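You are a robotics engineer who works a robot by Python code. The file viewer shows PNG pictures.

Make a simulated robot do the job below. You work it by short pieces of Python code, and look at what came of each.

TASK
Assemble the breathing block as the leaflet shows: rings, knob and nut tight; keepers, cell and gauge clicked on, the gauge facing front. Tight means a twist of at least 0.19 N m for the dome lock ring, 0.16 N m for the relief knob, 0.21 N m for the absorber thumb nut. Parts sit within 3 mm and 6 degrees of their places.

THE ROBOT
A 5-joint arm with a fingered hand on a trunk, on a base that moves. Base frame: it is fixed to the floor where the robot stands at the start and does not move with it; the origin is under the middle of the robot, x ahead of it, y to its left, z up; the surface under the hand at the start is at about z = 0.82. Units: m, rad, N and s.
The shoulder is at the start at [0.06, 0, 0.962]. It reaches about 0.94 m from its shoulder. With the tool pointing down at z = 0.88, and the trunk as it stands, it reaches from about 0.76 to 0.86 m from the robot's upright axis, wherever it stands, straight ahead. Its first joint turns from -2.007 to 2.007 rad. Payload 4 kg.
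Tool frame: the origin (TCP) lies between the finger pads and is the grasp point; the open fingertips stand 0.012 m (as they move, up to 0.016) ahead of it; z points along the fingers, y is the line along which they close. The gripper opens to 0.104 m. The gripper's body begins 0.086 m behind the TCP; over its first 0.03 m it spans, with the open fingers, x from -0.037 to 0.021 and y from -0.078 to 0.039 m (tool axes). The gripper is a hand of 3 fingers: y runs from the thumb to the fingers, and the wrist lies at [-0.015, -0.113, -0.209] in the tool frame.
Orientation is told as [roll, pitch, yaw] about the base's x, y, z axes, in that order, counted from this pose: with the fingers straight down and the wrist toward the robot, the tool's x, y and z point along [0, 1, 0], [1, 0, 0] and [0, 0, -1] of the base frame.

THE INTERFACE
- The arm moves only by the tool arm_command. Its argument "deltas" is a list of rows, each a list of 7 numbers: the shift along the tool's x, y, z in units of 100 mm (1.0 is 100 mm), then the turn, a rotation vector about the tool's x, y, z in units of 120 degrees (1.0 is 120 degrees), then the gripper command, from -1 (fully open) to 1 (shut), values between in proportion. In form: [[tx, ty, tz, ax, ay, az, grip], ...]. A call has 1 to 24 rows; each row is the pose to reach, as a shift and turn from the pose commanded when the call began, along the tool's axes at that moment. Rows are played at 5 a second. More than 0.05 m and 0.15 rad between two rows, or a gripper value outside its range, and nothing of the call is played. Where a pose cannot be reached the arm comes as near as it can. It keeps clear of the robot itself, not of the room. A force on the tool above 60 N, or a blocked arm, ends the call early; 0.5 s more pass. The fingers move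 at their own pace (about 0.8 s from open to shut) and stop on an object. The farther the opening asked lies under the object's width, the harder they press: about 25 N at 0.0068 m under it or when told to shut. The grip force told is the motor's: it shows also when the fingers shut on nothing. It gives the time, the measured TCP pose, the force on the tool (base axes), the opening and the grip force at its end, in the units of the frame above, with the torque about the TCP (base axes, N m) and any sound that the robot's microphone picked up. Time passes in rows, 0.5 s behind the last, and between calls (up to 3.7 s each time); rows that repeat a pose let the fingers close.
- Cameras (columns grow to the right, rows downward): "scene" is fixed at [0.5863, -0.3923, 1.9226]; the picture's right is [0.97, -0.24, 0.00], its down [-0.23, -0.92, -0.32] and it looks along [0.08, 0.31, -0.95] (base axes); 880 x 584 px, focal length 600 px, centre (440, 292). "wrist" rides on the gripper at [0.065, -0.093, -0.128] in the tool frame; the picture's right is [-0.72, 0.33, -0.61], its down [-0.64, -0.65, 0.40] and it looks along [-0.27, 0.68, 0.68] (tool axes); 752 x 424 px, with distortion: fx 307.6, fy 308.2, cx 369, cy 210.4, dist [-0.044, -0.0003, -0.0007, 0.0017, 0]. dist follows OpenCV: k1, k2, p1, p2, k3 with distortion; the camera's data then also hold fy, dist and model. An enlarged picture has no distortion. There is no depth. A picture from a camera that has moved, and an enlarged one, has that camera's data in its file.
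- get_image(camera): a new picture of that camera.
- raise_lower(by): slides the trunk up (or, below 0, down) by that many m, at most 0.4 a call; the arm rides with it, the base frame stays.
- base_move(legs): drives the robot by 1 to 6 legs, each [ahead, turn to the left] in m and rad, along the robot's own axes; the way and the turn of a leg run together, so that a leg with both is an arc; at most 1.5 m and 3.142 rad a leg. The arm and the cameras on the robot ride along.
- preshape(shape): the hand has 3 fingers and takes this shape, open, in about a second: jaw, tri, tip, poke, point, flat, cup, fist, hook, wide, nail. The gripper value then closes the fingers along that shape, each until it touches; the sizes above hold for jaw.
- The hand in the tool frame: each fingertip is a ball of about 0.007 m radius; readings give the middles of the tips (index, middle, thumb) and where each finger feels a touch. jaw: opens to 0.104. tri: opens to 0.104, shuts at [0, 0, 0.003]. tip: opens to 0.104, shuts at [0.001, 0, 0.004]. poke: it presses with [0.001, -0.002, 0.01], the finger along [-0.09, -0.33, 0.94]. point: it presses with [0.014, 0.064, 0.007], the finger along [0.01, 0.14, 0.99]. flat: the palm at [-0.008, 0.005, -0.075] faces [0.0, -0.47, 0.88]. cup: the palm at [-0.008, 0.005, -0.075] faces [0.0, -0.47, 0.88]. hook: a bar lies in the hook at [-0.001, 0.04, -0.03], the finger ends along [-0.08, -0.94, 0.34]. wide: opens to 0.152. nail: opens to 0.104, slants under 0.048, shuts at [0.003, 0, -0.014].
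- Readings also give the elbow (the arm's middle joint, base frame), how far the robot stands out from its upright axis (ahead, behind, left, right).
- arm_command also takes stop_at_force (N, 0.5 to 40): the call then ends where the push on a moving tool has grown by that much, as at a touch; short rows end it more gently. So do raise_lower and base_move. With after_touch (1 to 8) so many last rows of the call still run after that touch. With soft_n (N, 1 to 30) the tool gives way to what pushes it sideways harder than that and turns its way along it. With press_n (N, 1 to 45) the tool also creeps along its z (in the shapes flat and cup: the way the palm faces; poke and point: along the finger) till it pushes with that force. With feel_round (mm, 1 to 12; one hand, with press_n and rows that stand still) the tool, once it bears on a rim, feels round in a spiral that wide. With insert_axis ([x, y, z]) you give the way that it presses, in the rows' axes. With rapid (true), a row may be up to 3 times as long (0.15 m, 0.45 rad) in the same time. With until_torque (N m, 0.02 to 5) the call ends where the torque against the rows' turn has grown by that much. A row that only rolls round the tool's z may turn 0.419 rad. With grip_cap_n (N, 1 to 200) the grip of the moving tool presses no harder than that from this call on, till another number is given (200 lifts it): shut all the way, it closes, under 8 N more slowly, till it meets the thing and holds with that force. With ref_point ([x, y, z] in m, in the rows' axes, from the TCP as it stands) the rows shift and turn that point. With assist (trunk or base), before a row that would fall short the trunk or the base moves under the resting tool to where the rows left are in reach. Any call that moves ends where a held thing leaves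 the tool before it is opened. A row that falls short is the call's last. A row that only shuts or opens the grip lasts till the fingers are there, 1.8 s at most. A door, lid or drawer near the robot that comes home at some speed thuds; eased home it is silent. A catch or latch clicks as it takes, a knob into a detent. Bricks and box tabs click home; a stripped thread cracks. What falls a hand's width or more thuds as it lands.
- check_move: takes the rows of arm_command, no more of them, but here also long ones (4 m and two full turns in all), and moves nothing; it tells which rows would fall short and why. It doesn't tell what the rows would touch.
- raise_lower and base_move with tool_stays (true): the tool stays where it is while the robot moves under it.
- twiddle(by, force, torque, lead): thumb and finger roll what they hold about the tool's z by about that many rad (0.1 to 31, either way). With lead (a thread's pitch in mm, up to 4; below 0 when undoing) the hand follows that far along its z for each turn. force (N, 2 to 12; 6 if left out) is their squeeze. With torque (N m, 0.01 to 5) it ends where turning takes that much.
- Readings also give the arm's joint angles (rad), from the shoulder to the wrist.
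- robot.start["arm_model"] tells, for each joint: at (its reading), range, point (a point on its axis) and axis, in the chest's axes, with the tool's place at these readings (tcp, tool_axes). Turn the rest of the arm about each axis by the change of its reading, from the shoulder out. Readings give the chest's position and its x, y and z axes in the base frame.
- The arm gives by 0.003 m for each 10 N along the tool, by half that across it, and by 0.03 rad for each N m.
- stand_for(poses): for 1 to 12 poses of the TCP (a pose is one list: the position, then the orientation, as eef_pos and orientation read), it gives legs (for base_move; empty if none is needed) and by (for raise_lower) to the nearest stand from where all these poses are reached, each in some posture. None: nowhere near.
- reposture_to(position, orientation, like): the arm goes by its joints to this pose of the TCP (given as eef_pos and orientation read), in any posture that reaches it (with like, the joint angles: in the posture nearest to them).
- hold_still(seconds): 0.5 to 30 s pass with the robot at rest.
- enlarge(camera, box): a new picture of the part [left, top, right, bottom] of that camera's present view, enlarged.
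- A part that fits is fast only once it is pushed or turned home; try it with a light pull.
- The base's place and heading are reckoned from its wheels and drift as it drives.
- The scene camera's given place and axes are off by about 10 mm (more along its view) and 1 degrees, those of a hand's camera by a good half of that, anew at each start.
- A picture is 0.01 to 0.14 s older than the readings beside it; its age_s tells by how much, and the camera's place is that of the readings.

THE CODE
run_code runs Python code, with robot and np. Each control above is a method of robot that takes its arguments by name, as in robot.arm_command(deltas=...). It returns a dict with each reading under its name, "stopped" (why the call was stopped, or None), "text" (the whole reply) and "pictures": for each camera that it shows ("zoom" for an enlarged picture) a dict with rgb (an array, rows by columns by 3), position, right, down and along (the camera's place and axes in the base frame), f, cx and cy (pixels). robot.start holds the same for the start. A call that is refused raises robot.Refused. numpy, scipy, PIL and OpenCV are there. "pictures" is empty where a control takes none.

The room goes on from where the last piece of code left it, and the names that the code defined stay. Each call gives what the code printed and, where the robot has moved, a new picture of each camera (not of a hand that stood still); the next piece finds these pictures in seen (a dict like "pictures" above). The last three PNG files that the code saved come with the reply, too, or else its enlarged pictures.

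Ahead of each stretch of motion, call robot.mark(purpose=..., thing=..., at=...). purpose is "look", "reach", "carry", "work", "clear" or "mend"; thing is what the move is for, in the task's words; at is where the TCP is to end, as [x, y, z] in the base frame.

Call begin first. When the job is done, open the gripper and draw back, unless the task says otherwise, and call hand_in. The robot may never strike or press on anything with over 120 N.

Request:
begin()

```text
The code runs in /workdir/runs/start0.
t: 0.0
eef_pos: [0.564, 0.0114, 1.0202]
orientation: [-0.003, 0.0, -0.001]
force: [0.3, 0.5, 0.5]
torque: [-0.01, -0.02, -0.02]
finger_gap: 0.1037
gripper_force: 0.0
shape: jaw
fingertips: [[0.0056, 0.0581, 0.0026], [-0.0109, 0.0594, 0.0044], [0.0005, -0.0592, 0.0025]]
joint angles: [0.007, 0.012, 0.0, 1.868, 0.0, 0.616, -0.005]
elbow: [0.1001, -0.0013, 1.3006]
trunk travel left (down, up): [-0.475, 0.515]
robot x, y, heading: [-0.0054, -0.0016, -0.005]
stands out: [0.64, 0.286, 0.326, 0.326]
chest position: [-0.0009, 0.0014, 0.9623]
chest axes: [[1.0, 0.0, 0.0], [0.0, 1.0, -0.0001], [0.0, 0.0001, 1.0]]
at 0 s; pictures: scene, wrist
```

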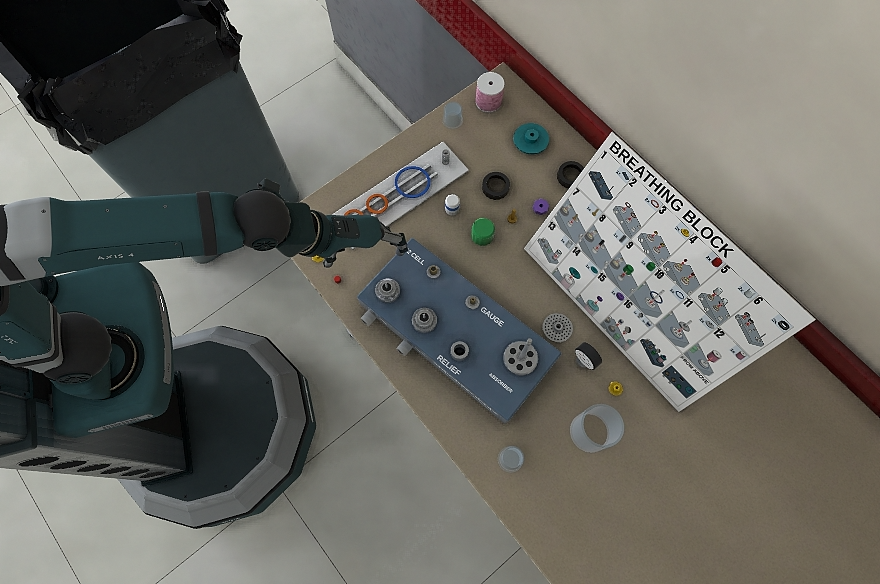

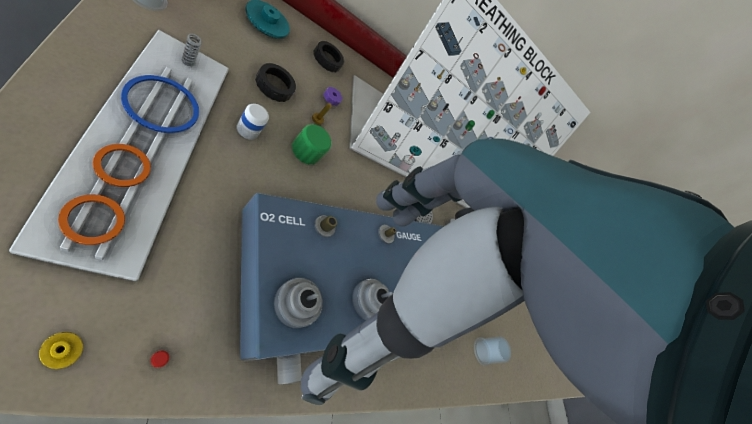

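```python
from PIL import Image
import cv2, os
print(robot.start.keys())
print(robot.start['arm_model'])
for k,p in robot.start['pictures'].items():
    print(k,{a:b for a,b in p.items() if a!='rgb'})
r=robot.enlarge(camera='scene',box=[520,125,820,415])
print(r['text'])
z=r['pictures']['zoom']; print(z['rgb'].shape,{a:b for a,b in z.items() if a!='rgb'})
```

```text
dict_keys(['stopped', 'text', 't', 'eef_pos', 'orientation', 'force', 'torque', 'finger_gap', 'gripper_force', 'shape', 'fingertips', 'joint angles', 'elbow', 'trunk travel left (down, up)', 'robot x, y, heading', 'stands out', 'chest position', 'chest axes', 'pictures', 'arm_model'])
{'at': [0.00698, 0.01222, 0.0, 1.86733, 0.0, 0.61628, -0.00576], 'range': [[-1.95477, 1.95477], [-0.31416, 2.70526], [0.0, 0.0], [0.03491, 2.56563], [0.0, 0.0], [-2.00713, 2.00713], [-3.00197, 3.00197]], 'point': [[0.06, -0.0001, -0.0999], [0.06, -0.0001, 0.0001], [0.0612, -0.0001, 0.1019], [0.1015, -0.0004, 0.339], [0.221, -0.0012, 0.3401], [0.4507, -0.0028, 0.2668], [0.4928, -0.0031, 0.2109]], 'axis': [[0.0, 0.0001, -1.0], [0.007, 1.0, 0.0001], [0.0, 0.0, 0.0], [0.007, 1.0, 0.0001], [0.0, 0.0, 0.0], [0.007, 1.0, 0.0001], [0.6018, -0.0041, -0.7986]], 'slides': [False, False, False, False, False, False, False], 'tcp': [0.5642, 0.0113, 0.0575], 'tool_axes': [[0.0024, 1.0, -0.0033], [1.0, -0.0024, 0.0], [0.0, -0.0033, -1.0]]}
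scene {'position': array([ 0.5863, -0.3923,  1.9226]), 'right': array([ 0.9702, -0.2424,  0.    ]), 'down': array([-0.2295, -0.9186, -0.3218]), 'along': array([ 0.078 ,  0.3122, -0.9468]), 'f': 600.0, 'cx': 440.0, 'cy': 292.0, 'age_s': 0.031}
wrist {'position': array([0.4725, 0.0766, 1.1461]), 'right': array([ 0.3246, -0.7182,  0.6155]), 'down': array([-0.6543, -0.6405, -0.4022]), 'along': array([ 0.6831, -0.2722, -0.6777]), 'f': 307.6, 'cx': 369.0, 'cy': 210.4, 'fy': 308.2, 'dist': array([-0.044 , -0.0003, -0.0007,  0.0017,  0.    ]), 'model': 'radial', 'age_s': 0.039}
2.01 times; it has an f, cx and cy of its own
(584, 880, 3) {'position': array([ 0.5863, -0.3923,  1.9226]), 'right': array([ 0.9702, -0.2424,  0.    ]), 'down': array([-0.2295, -0.9186, -0.3218]), 'along': array([ 0.078 ,  0.3122, -0.9468]), 'f': 1208.2, 'cx': -6.1, 'cy': 336.3, 'age_s': 0.031}
at 0 s; pictures: 002_zoom.png
```

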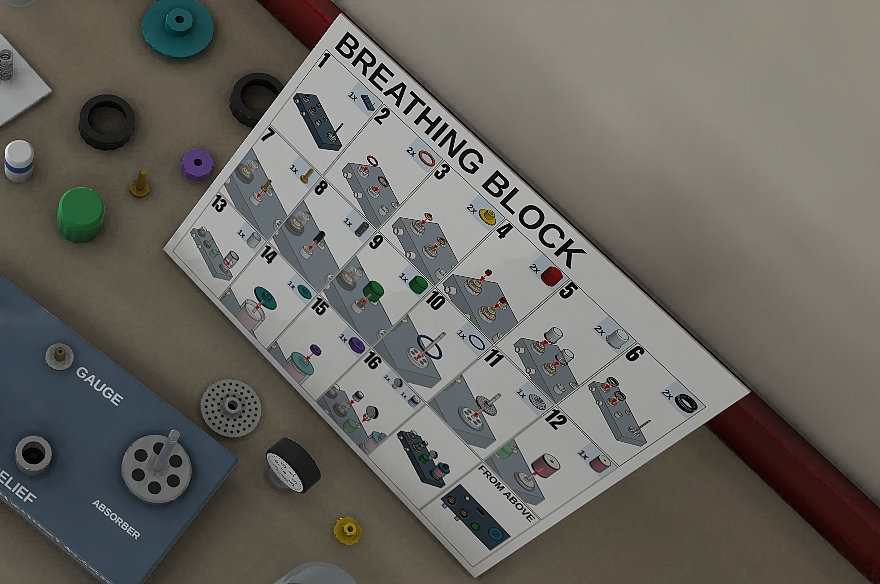

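```python
S0=robot.start['pictures']['scene']
def zoom(cam,box):
    return robot.enlarge(camera=cam,box=[float(b) for b in box])['pictures']['zoom']
def mosaic(box,s=6,tile=(140,92)):
    l,t,r,b=box
    W=int((r-l)*s);H=int((b-t)*s)
    out=np.zeros((H,W,3),np.uint8)
    y=t
    while y<b:
        x=l
        while x<r:
            x0=min(x,880-tile[0]); y0=min(y,584-tile[1])
            z=zoom('scene',[x0,y0,x0+tile[0],y0+tile[1]])
            k=z['f']/600
            # out px (u,v)-> scene (l+u/s,t+v/s) -> zoom
            M=np.array([[k/s,0,z['cx']+k*(l-440)],[0,k/s,z['cy']+k*(t-292)]])
            w=cv2.warpAffine(z['rgb'],M,(W,H),flags=cv2.INTER_LINEAR|cv2.WARP_INVERSE_MAP)
            m=cv2.warpAffine(np.ones(z['rgb'].shape[:2],np.uint8)*255,M,(W,H),flags=cv2.INTER_LINEAR|cv2.WARP_INVERSE_MAP)==255
            out[m]=w[m]
            x+=tile[0]-4
        y+=tile[1]-4
    return out
mo=mosaic([520,125,820,415])
src=(np.array([[612,132],[816,320],[680,411],[524,249]],np.float32)-[520,125])*6
Hm=cv2.getPerspectiveTransform(src.astype(np.float32),np.array([[0,0],[2400,0],[2400,1700],[0,1700]],np.float32))
leaf=cv2.warpPerspective(mo,Hm,(2400,1700),flags=cv2.INTER_CUBIC)
Image.fromarray(leaf[150:720]).resize((2000,475)).save('l1.png')
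Image.fromarray(leaf[:,:1250]).save('l2.png')
Image.fromarray(leaf[:,1150:]).save('l3.png')
```

```text
at 0 s; pictures: l1.png, l2.png, l3.png
```

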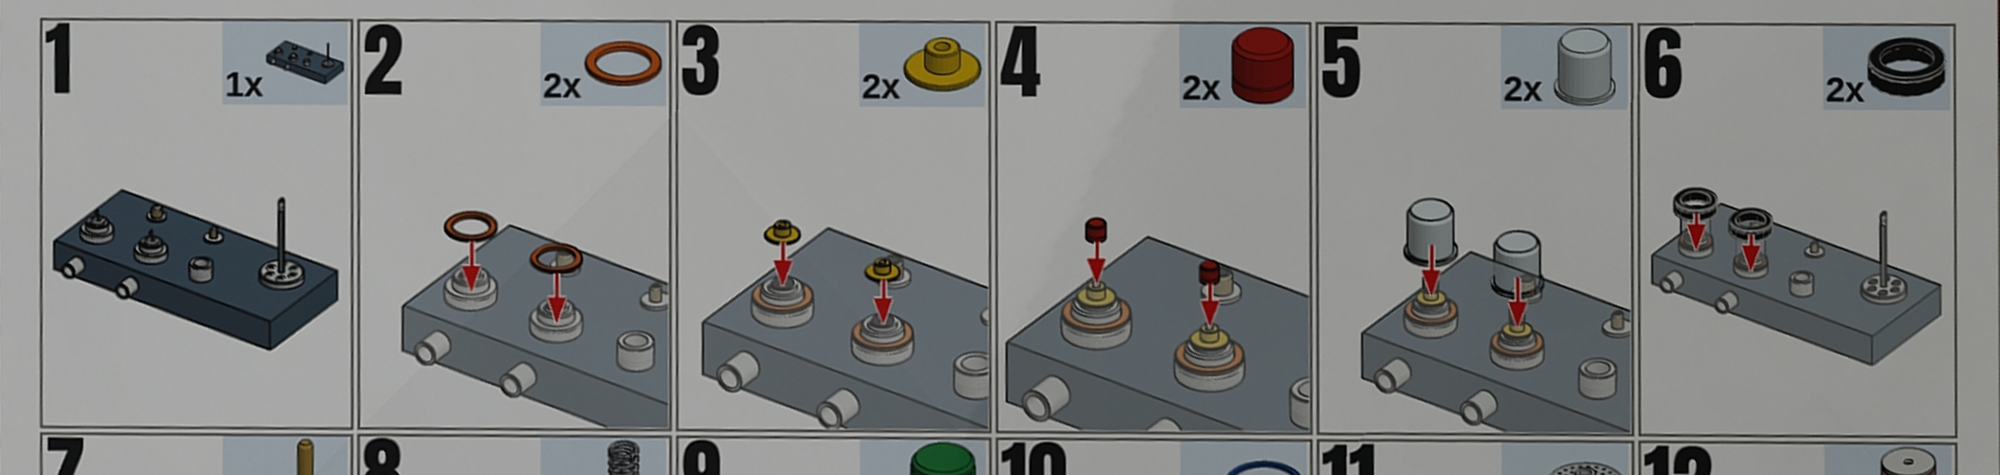

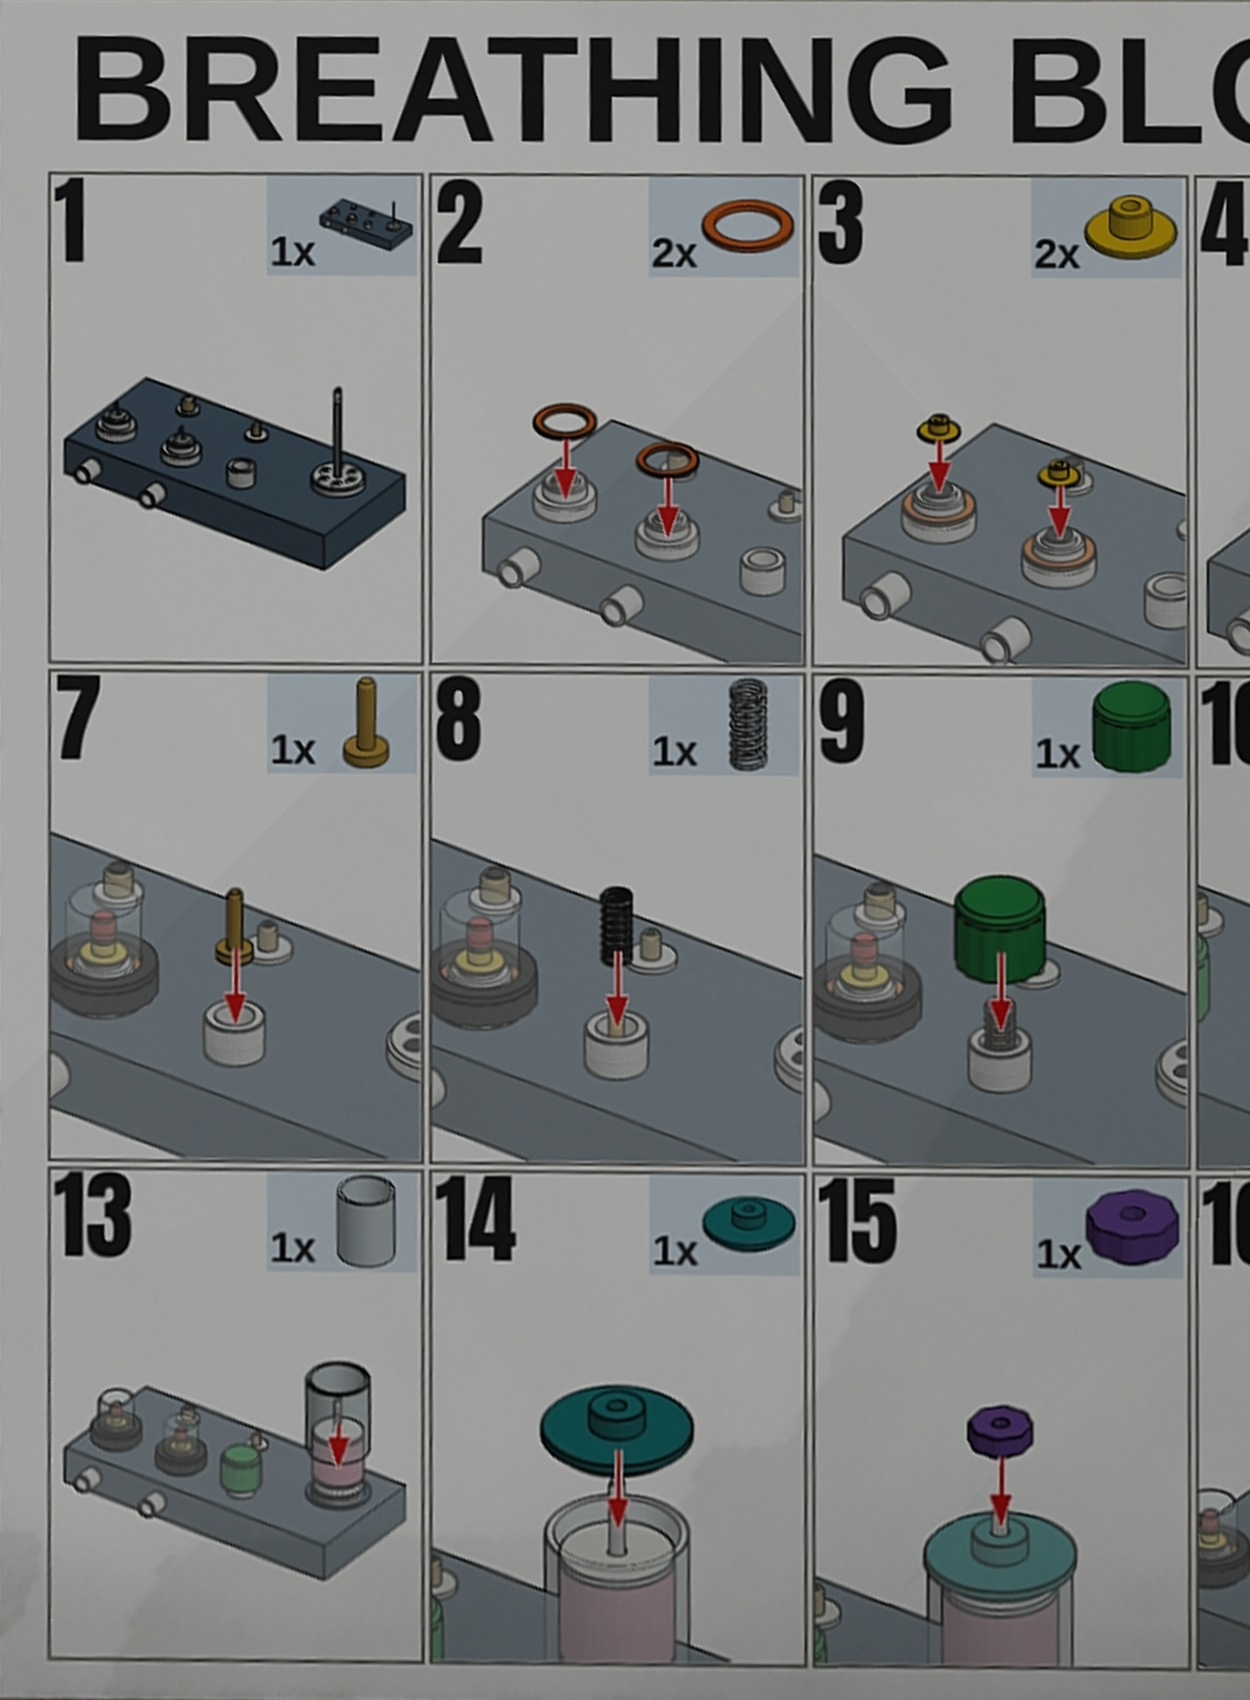

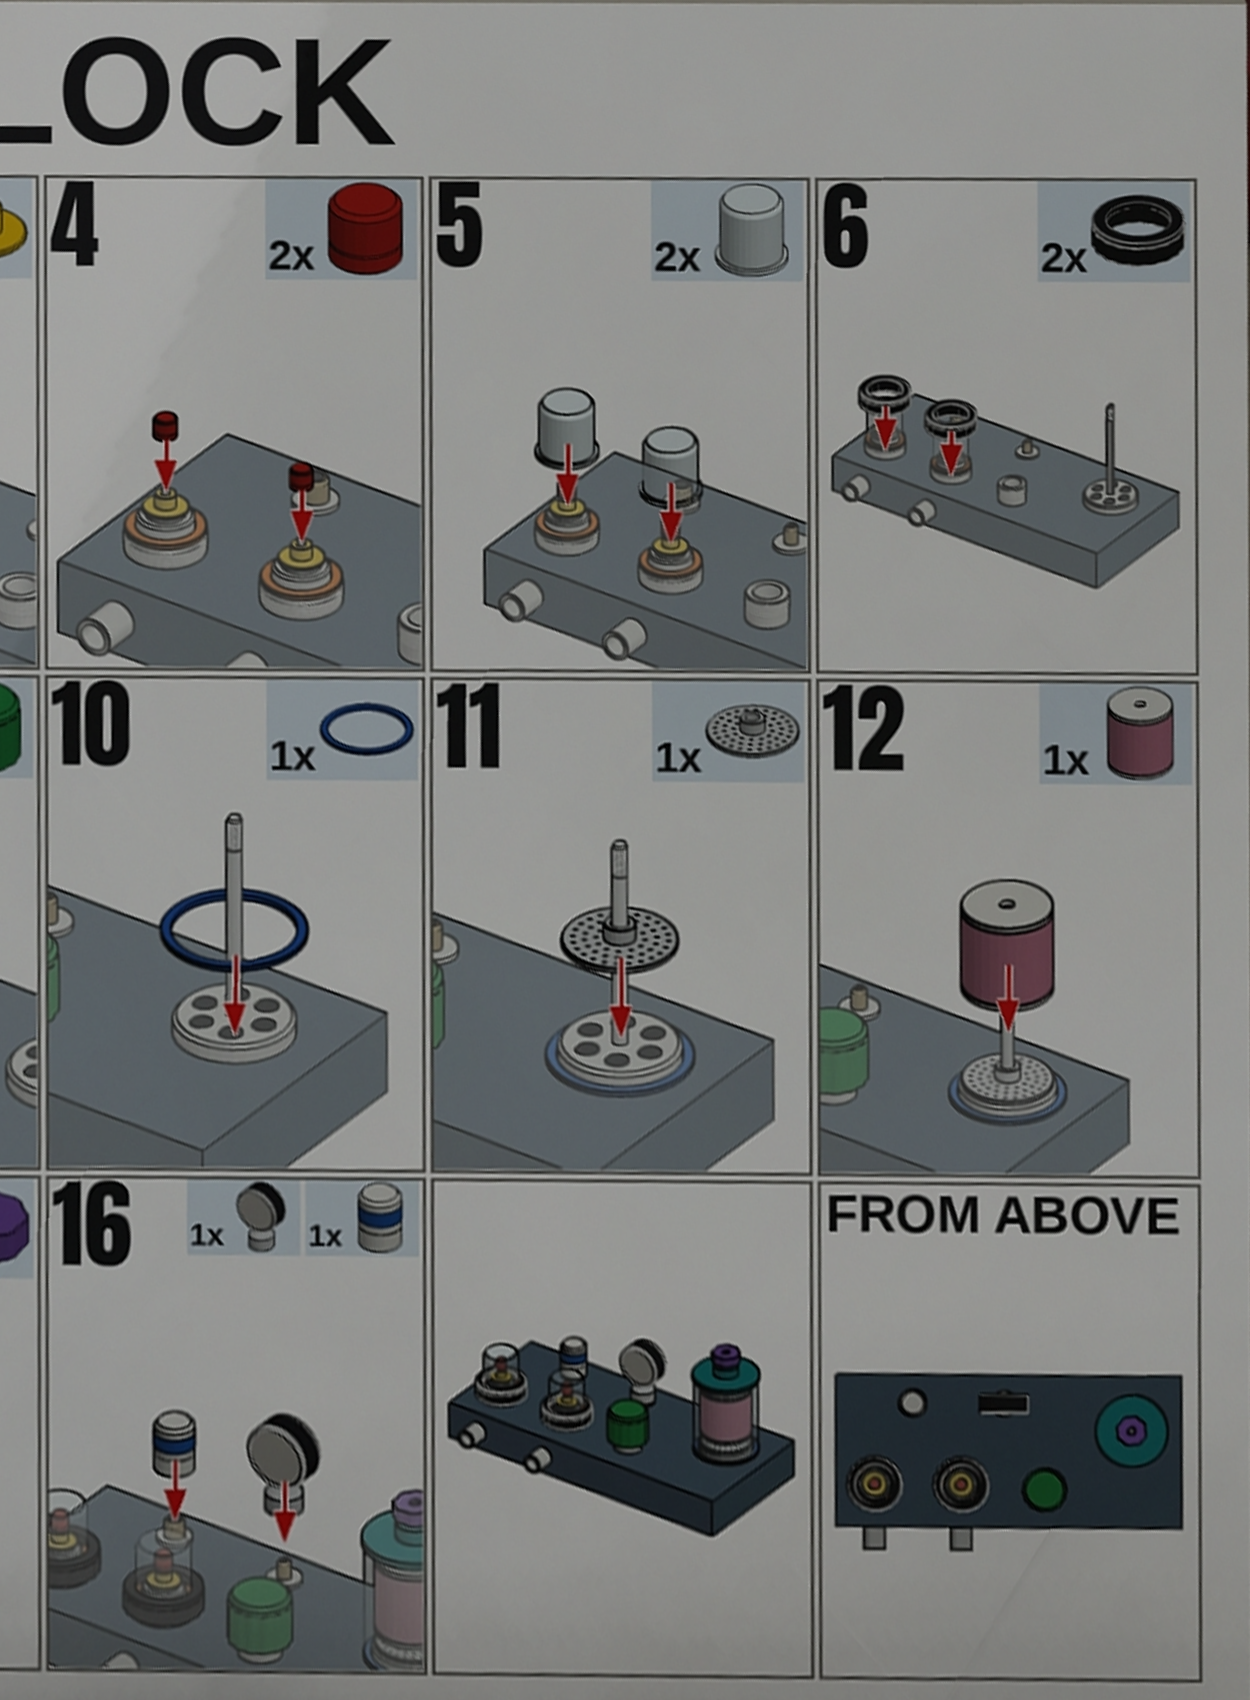

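```python
m1=mosaic([290,50,600,300],s=5)
m2=mosaic([340,230,640,490],s=5)
Image.fromarray(m1).save('a.png');Image.fromarray(m2).save('b.png')
```

```text
at 0 s; pictures: a.png, b.png
```

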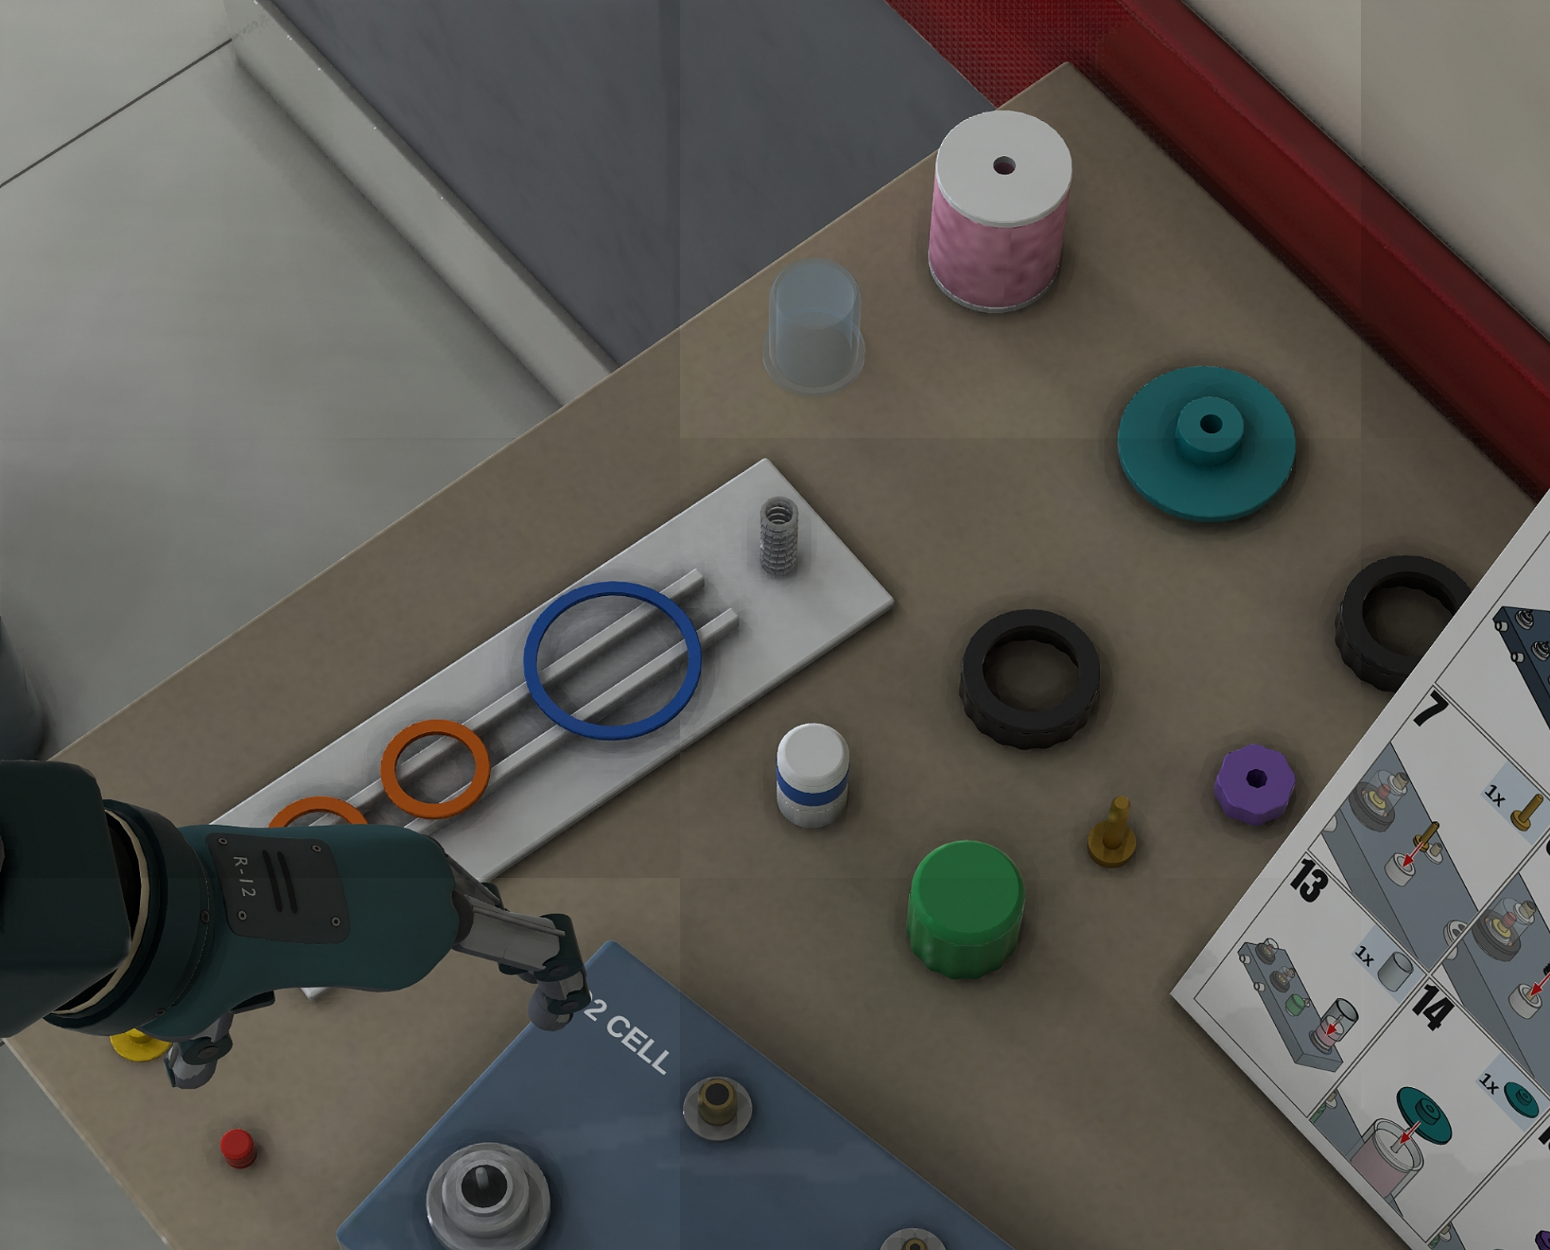

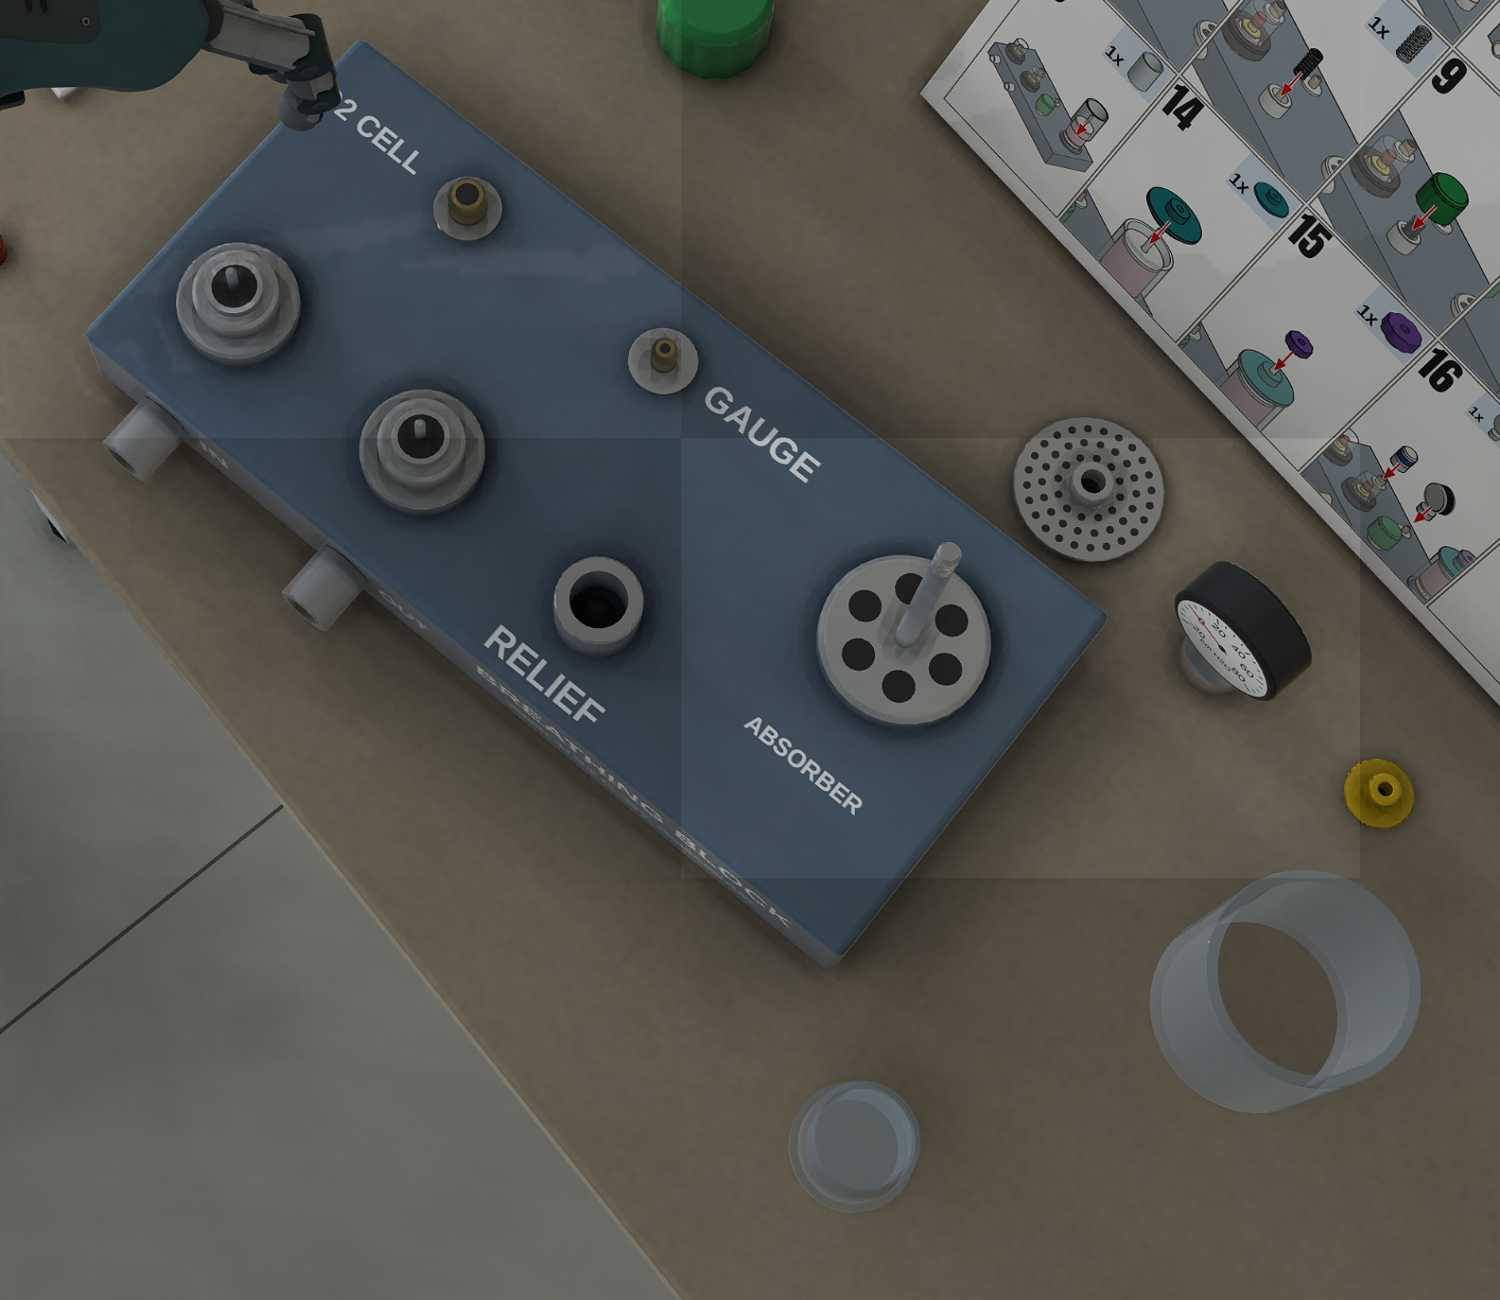

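```python
W0=robot.start['pictures']['wrist']
zs=[]
for i,b in enumerate([[0,0,376,212],[0,212,376,424],[300,0,676,212]]):
    z=zoom('wrist',b); zs.append(z); print(z['rgb'].shape,{a:b for a,b in z.items() if a!='rgb'})
    Image.fromarray(z['rgb']).resize((1504,848),Image.BICUBIC).save(f'w{i}.png')
```

```text
(421, 752, 3) {'position': array([0.4725, 0.0766, 1.1461]), 'right': array([ 0.3246, -0.7182,  0.6155]), 'down': array([-0.6543, -0.6405, -0.4022]), 'along': array([ 0.6831, -0.2722, -0.6777]), 'f': 543.5, 'cx': 738.1, 'cy': 416.8, 'age_s': 0.039}
(421, 752, 3) {'position': array([0.4725, 0.0766, 1.1461]), 'right': array([ 0.3246, -0.7182,  0.6155]), 'down': array([-0.6543, -0.6405, -0.4022]), 'along': array([ 0.6831, -0.2722, -0.6777]), 'f': 538.3, 'cx': 736.4, 'cy': -2.9, 'age_s': 0.039}
(421, 752, 3) {'position': array([0.4725, 0.0766, 1.1461]), 'right': array([ 0.3246, -0.7182,  0.6155]), 'down': array([-0.6543, -0.6405, -0.4022]), 'along': array([ 0.6831, -0.2722, -0.6777]), 'f': 568.9, 'cx': 137.0, 'cy': 416.9, 'age_s': 0.039}
at 0 s; pictures: w0.png, w1.png, w2.png
```

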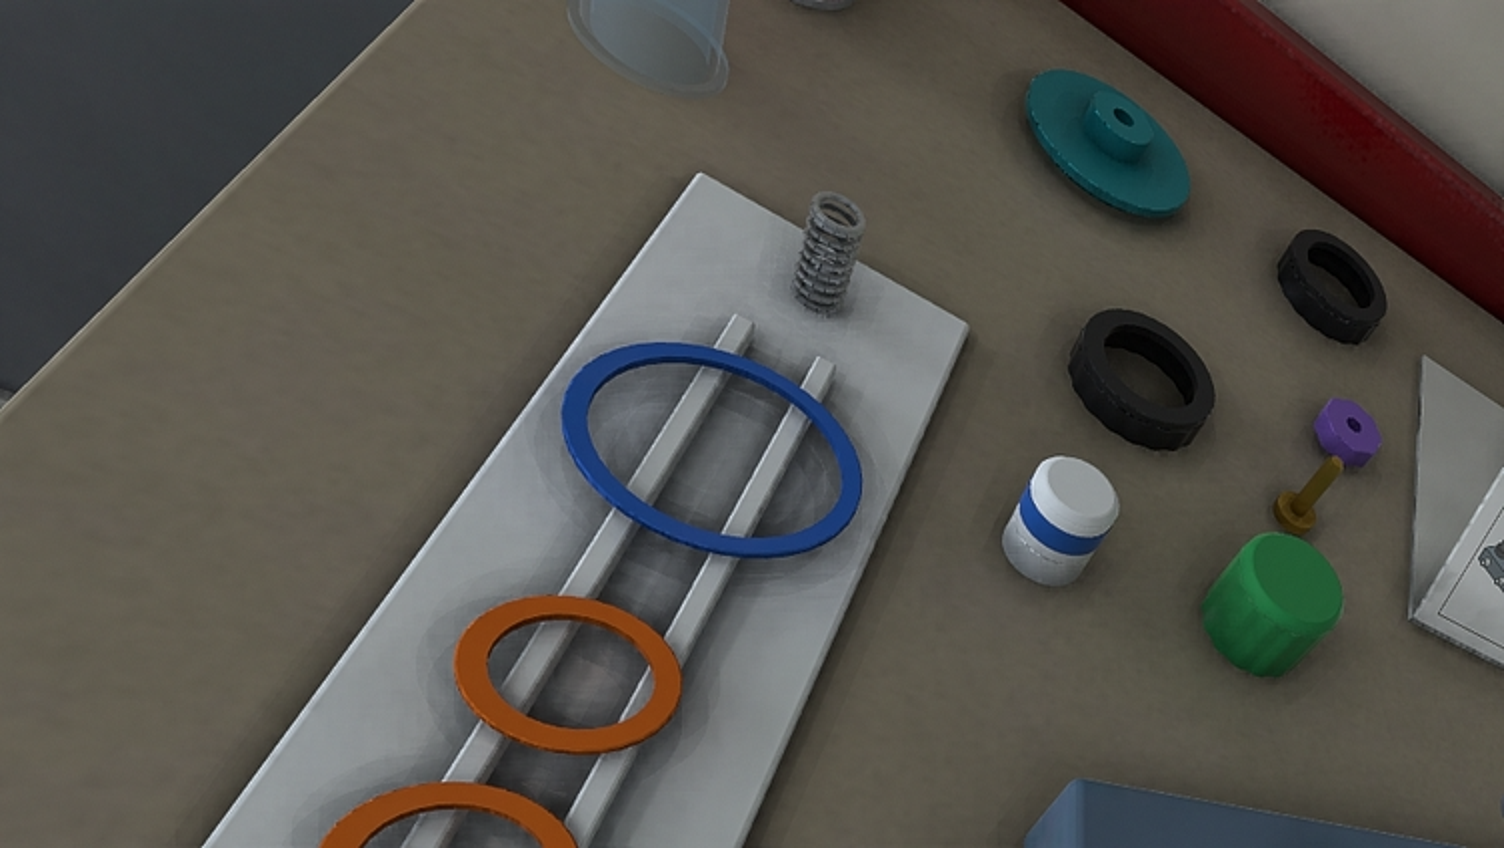

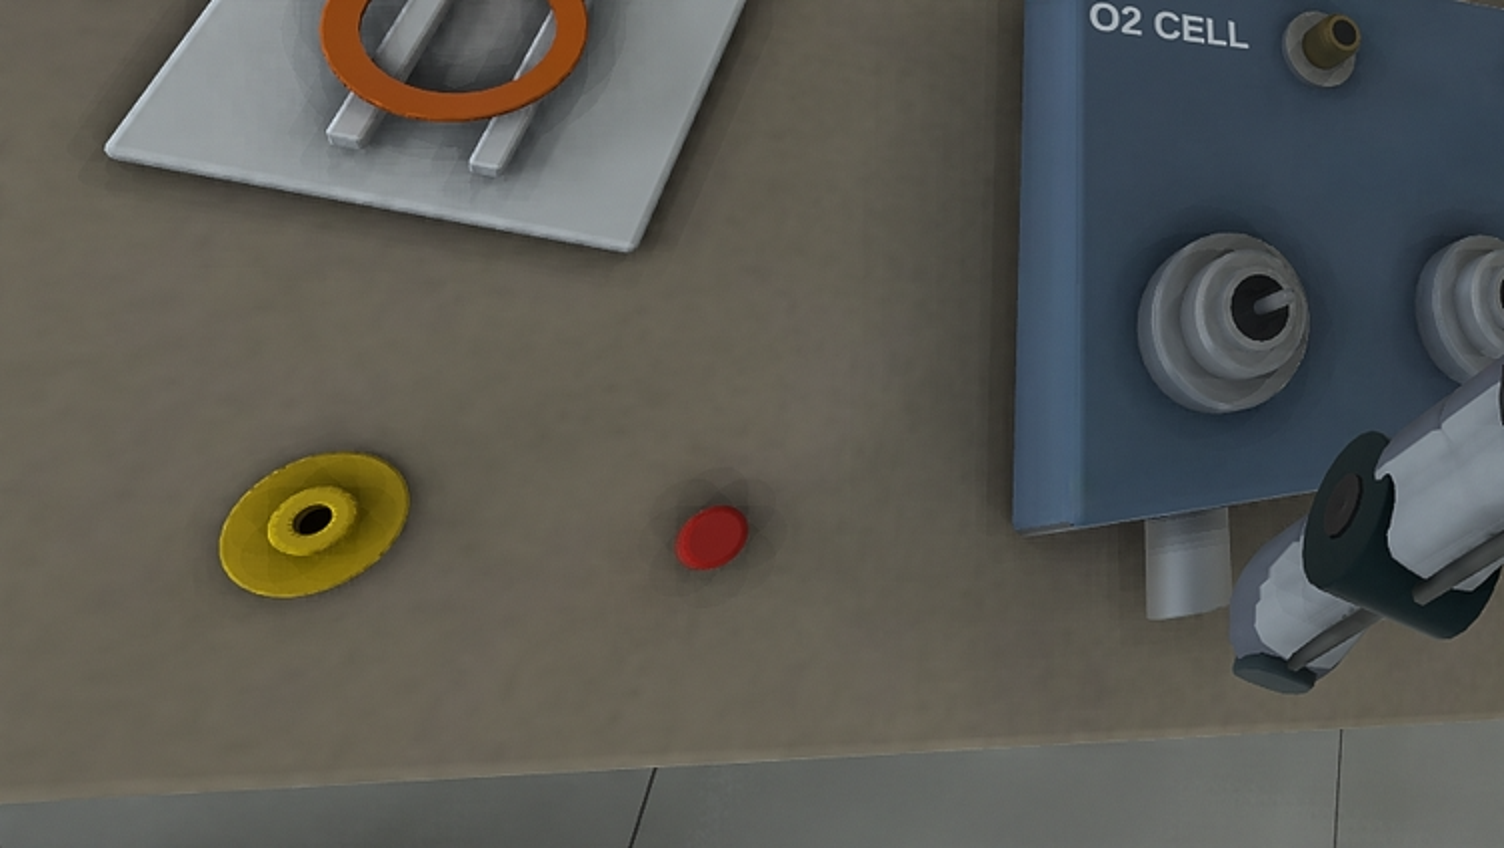

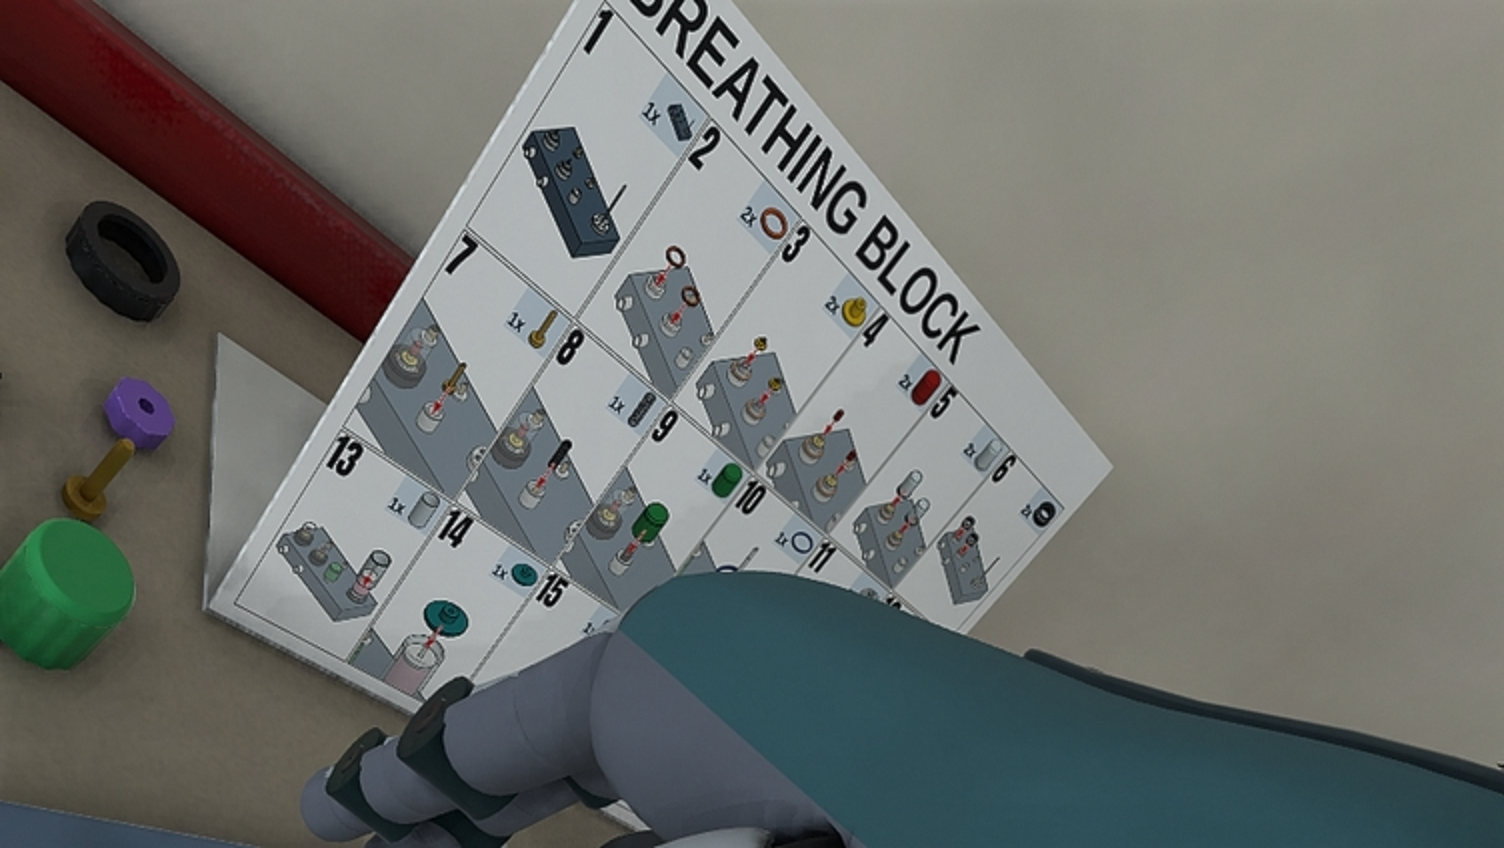

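```python
from scipy.spatial.transform import Rotation as Rot
from scipy.optimize import least_squares
np.set_printoptions(precision=4,suppress=True,linewidth=160)
def camR(p):
    M=np.array([p['right'],p['down'],p['along']],float).T
    u,s,vt=np.linalg.svd(M); return u@vt
def ray(p,u,v):
    d=camR(p)@np.array([(u-p['cx'])/p['f'],(v-p['cy'])/p['f'],1]); return np.array(p['position']),d/np.linalg.norm(d)
def onz(p,u,v,z):
    o,d=ray(p,u,v); return o+d*(z-o[2])/d[2]
def tri(rays):
    A=np.zeros((3,3));b=np.zeros(3)
    for o,d in rays:
        P=np.eye(3)-np.outer(d,d);A+=P;b+=P@o
    x=np.linalg.solve(A,b); return x,[np.linalg.norm(np.cross(x-o,d)) for o,d in rays]
A=lambda u,v:(290+u/5,50+v/5)
B=lambda u,v:(340+u/5,230+v/5)
Z=lambda i,u,v:(zs[i],(u+.5)/2-.5,(v+.5)*421/848-.5)
pairs={'spring top':(A(779,513),Z(0,838,214)),'lid hole':(A(1211,424),Z(0,1124,118)),'nut hole':(A(1256,778),Z(0,1354,425)),
'poppet top':(A(1121,802),Z(0,1334,462)),'knob top':(A(967,887),Z(0,1296,577)),'cell top':(A(813,750),Z(0,1076,487)),
'blue':(A(613,659),Z(0,712,444)),'or2':(A(435,768),Z(0,569,671)),'tray c1':(A(765,460),Z(0,699,175)),'tray c2':(A(893,600),Z(0,967,326)),
'keeper':(A(237,1143),Z(1,712,537)),'cellport':(A(716,1094),Z(1,1345,33)),'pin1':(A(481,1171),Z(1,1289,296)),'blockFL':(B(87,333),Z(1,1082,523)),'blockBL':(A(611,941),Z(0,1078,781)),
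'leafBL':(A(1171,993),Z(2,204,606)),'leafTR':((816,320),Z(2,1112,466))}
for k,(a,b) in pairs.items():
    x,e=tri([ray(S0,*a),ray(*b)]); print(k,x,np.round(e,4))
for k,(uv,z) in {'tabFL':((293,258),.82),'tabF':((550,584),.82),'tabBL':((503,63),.82),'cart':(A(995,258),.82),'ring2':(A(1405,615),.835),'dome1':(A(814,345),.82),'dome2':(B(854,1147),.82),'tube':(B(1255,1005),.82),'disc2':(B(1379,793),.82),'gauge':(B(1215,660),.82),'sieve':(B(1089,490),.82),'abs':(B(904,640),.865),'blockFR':(B(838,957),.855),'leafBR':((680,411),.82),'leafTL':((612,132),1.05)}.items():
    print(k,onz(S0,*uv,z))
```

```text
spring top [0.7548 0.2399 0.8798] [0.0055 0.0055]
lid hole [0.9413 0.2499 0.859 ] [0.0055 0.0055]
nut hole [0.9172 0.0969 0.8464] [0.0065 0.0065]
poppet top [0.8568 0.0904 0.867 ] [0.0065 0.0065]
knob top [0.79   0.0712 0.8649] [0.0071 0.0071]
cell top [0.7453 0.1413 0.8683] [0.0068 0.0068]
blue [0.6788 0.2091 0.8533] [0.0077 0.0077]
or2 [0.6005 0.1779 0.8554] [0.0083 0.0083]
tray c1 [0.7602 0.2853 0.8474] [0.0057 0.0057]
tray c2 [0.7971 0.2128 0.8414] [0.0063 0.0063]
keeper [0.4965 0.0522 0.8148] [0.0084 0.0084]
cellport [0.6751 0.0016 0.8885] [0.0073 0.0073]
pin1 [ 0.5856 -0.0147  0.9059] [0.0072 0.0072]
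blockFL [ 0.5293 -0.0103  0.8609] [0.0078 0.0078]
blockBL [0.6517 0.0785 0.8738] [0.0077 0.0077]
leafBL [0.8633 0.0227 0.8297] [0.0075 0.0075]
leafTR [ 1.173  -0.2895  1.0881] [0.0011 0.0011]
tabFL [0.4121 0.1107 0.82  ]
tabF [ 0.7304 -0.5714  0.82  ]
tabBL [0.9442 0.4605 0.82  ]
cart [0.8866 0.3699 0.82  ]
ring2 [0.9993 0.1515 0.835 ]
dome1 [0.7992 0.346  0.82  ]
dome2 [ 0.7229 -0.3632  0.82  ]
tube [ 0.8767 -0.3509  0.82  ]
disc2 [ 0.9455 -0.2893  0.82  ]
gauge [ 0.9027 -0.2273  0.82  ]
sieve [ 0.877  -0.1532  0.82  ]
abs [ 0.7838 -0.2001  0.865 ]
blockFR [ 0.7311 -0.3011  0.855 ]
leafBR [ 1.0451 -0.3562  0.82  ]
leafTL [1.0092 0.1019 1.05  ]
at 0 s; pictures: none, as the robot has not moved
```

```python
from scipy.optimize import brentq
AM=robot.start['arm_model']
R0=np.array([[0,1,0],[1,0,0],[0,0,-1.]]).T
def oR(o): return Rot.from_euler('xyz',o).as_matrix()@R0
def Ro(R): return Rot.from_matrix(R@R0.T).as_euler('xyz')
TA=np.array(AM['tool_axes']).T; u,s,vt=np.linalg.svd(TA); TA=u@vt
w_t=TA.T@(np.array(AM['point'][6])-np.array(AM['tcp'])); a_t=TA.T@np.array(AM['axis'][6]); a_t/=np.linalg.norm(a_t)
wp_t=TA.T@(np.array(AM['point'][5])-np.array(AM['tcp']))
print(w_t,wp_t,a_t)
def fk(q):
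    R=np.eye(3);t=np.zeros(3)
    for i in [0,1,3,5,6]:
        ax=np.array(AM['axis'][i]);ax=ax/np.linalg.norm(ax);pt=np.array(AM['point'][i])
        Ri=Rot.from_rotvec(ax*(q[i]-AM['at'][i])).as_matrix()
        t=t+R@(pt-Ri@pt);R=R@Ri
    return R@np.array(AM['tcp'])+t,R@TA
class St: pass
st=St(); st.r=robot.start
st.p=np.array(st.r['eef_pos']); st.R=oR(st.r['orientation'])
def Jpos(r=None):
    r=r or st.r
    return np.array(r['chest position'])+np.array(r['chest axes']).T@np.array([0.06,-0.0001,0])
Rz=lambda a:Rot.from_rotvec([0,0,a]).as_matrix()
def poseR(p,phi=0.,pitch=0.,J=None):
    J=Jpos() if J is None else J
    Rt=Rot.from_rotvec([0,-pitch,0]).as_matrix()@Rot.from_rotvec([phi,0,0]).as_matrix()@R0
    def f(ps):
        R=Rz(ps)@Rt; W=np.array(p)+R@wp_t-J; a=R@a_t
        return W[0]*a[1]-W[1]*a[0]
    a=Rt@a_t; ps0=np.arctan2(p[1]-J[1],p[0]-J[0])-np.arctan2(a[1],a[0])
    return Rz(brentq(f,ps0-.5,ps0+.5))@Rt
def row(p,R,g,p0=None,Rb=None):
    p0=st.p if p0 is None else p0; Rb=st.R if Rb is None else Rb
    return [float(x) for x in list(Rb.T@(np.array(p)-p0)*10)+list(Rot.from_matrix(Rb.T@R).as_rotvec()/np.radians(120))+[g]]
print(Ro(poseR(st.p)),Ro(st.R))
J=Jpos()
for rad,h in [(0.40,0.1),(0.324,0.18),(0.324,0.25),(0.286,0.22),(0.286,0.32),(0.324,0.32),(0.26,0.3),(0.79,0.0),(0.79,0.1),(0.805,0)]:
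    p=np.array([J[0]+rad,0.015,J[2]-h-0.209])
    r=robot.check_move(deltas=[row(p,poseR(p),-1)])
    print(rad,h,r['text'])
```

```text
[-0.0151 -0.0714 -0.1534] [-0.0151 -0.1135 -0.2093] [-0.      0.6018  0.7986]
[ 0.      0.     -0.0098] [-0.003  0.    -0.001]
0.4 0.1 every row is in reach
fingertips at the last pose, as now bent (base frame): [[0.517, 0.021, 0.65], [0.518, 0.004, 0.649], [0.4, 0.015, 0.651]]
0.324 0.18 would fall short: row 1 (row 1: joint 3 at its end (1 is at the shoulder); short by 0.152 m and 0.0 rad; another posture of the arm reaches the last pose; with assist the robot looks for a place from which the rows are in reach)
fingertips at the last pose, as now bent (base frame): [[0.441, 0.021, 0.57], [0.442, 0.004, 0.569], [0.324, 0.015, 0.571]]
0.324 0.25 every row is in reach
fingertips at the last pose, as now bent (base frame): [[0.441, 0.021, 0.5], [0.442, 0.004, 0.499], [0.324, 0.015, 0.501]]
0.286 0.22 would fall short: row 1 (row 1: joint 3 at its end (1 is at the shoulder); short by 0.24 m and 0.0 rad; another posture of the arm reaches the last pose; with assist the robot looks for a place from which the rows are in reach)
fingertips at the last pose, as now bent (base frame): [[0.403, 0.021, 0.53], [0.404, 0.004, 0.529], [0.286, 0.015, 0.531]]
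0.286 0.32 every row is in reach
fingertips at the last pose, as now bent (base frame): [[0.403, 0.021, 0.43], [0.404, 0.004, 0.429], [0.286, 0.015, 0.431]]
0.324 0.32 every row is in reach
fingertips at the last pose, as now bent (base frame): [[0.441, 0.021, 0.43], [0.442, 0.004, 0.429], [0.324, 0.015, 0.431]]
0.26 0.3 would fall short: row 1 (row 1: joint 3 at its end (1 is at the shoulder); short by 0.309 m and 0.0 rad; another posture of the arm reaches the last pose; with assist the robot looks for a place from which the rows are in reach)
fingertips at the last pose, as now bent (base frame): [[0.377, 0.021, 0.45], [0.378, 0.004, 0.449], [0.26, 0.016, 0.451]]
0.79 0.0 every row is in reach
fingertips at the last pose, as now bent (base frame): [[0.907, 0.02, 0.75], [0.908, 0.003, 0.749], [0.79, 0.015, 0.751]]
0.79 0.1 every row is in reach
fingertips at the last pose, as now bent (base frame): [[0.907, 0.02, 0.65], [0.908, 0.003, 0.649], [0.79, 0.015, 0.651]]
0.805 0 every row is in reach
fingertips at the last pose, as now bent (base frame): [[0.922, 0.02, 0.75], [0.923, 0.003, 0.749], [0.805, 0.015, 0.751]]
at 0 s; pictures: scene, wrist
```

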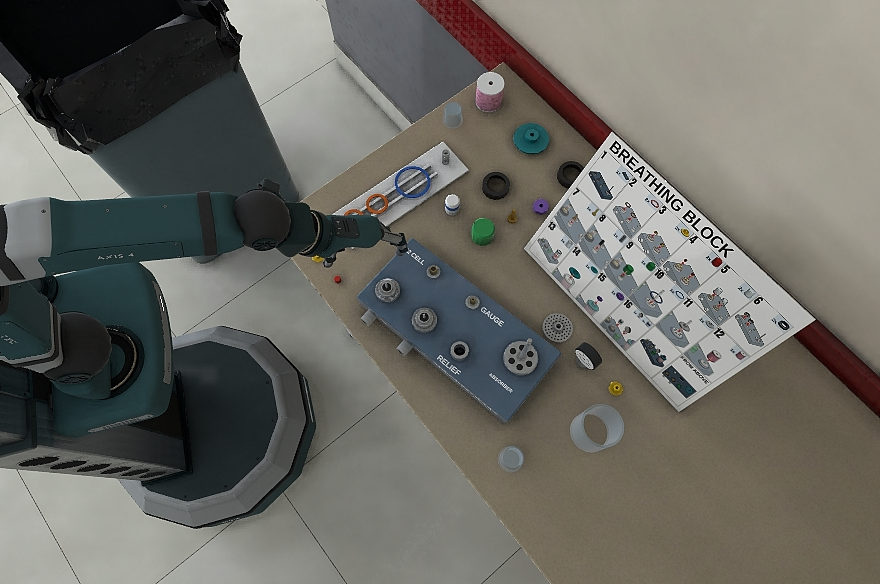

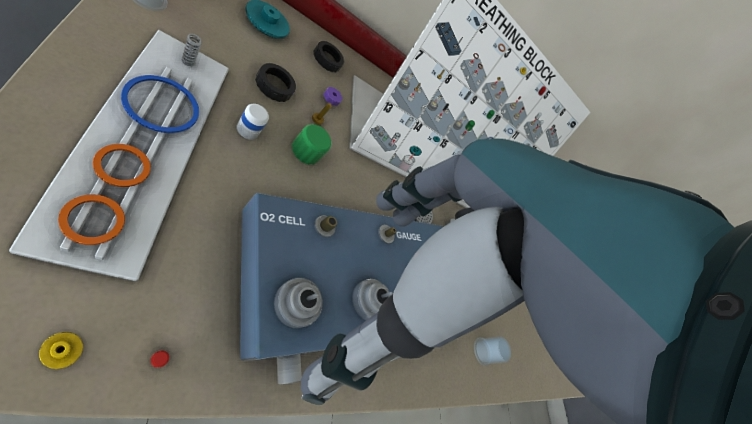

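```python
m3=mosaic([90,220,560,584],s=3)
Image.fromarray(np.clip(m3*1.3,0,255).astype(np.uint8)).save('a.png')
```

```text
at 0 s; pictures: a.png
```

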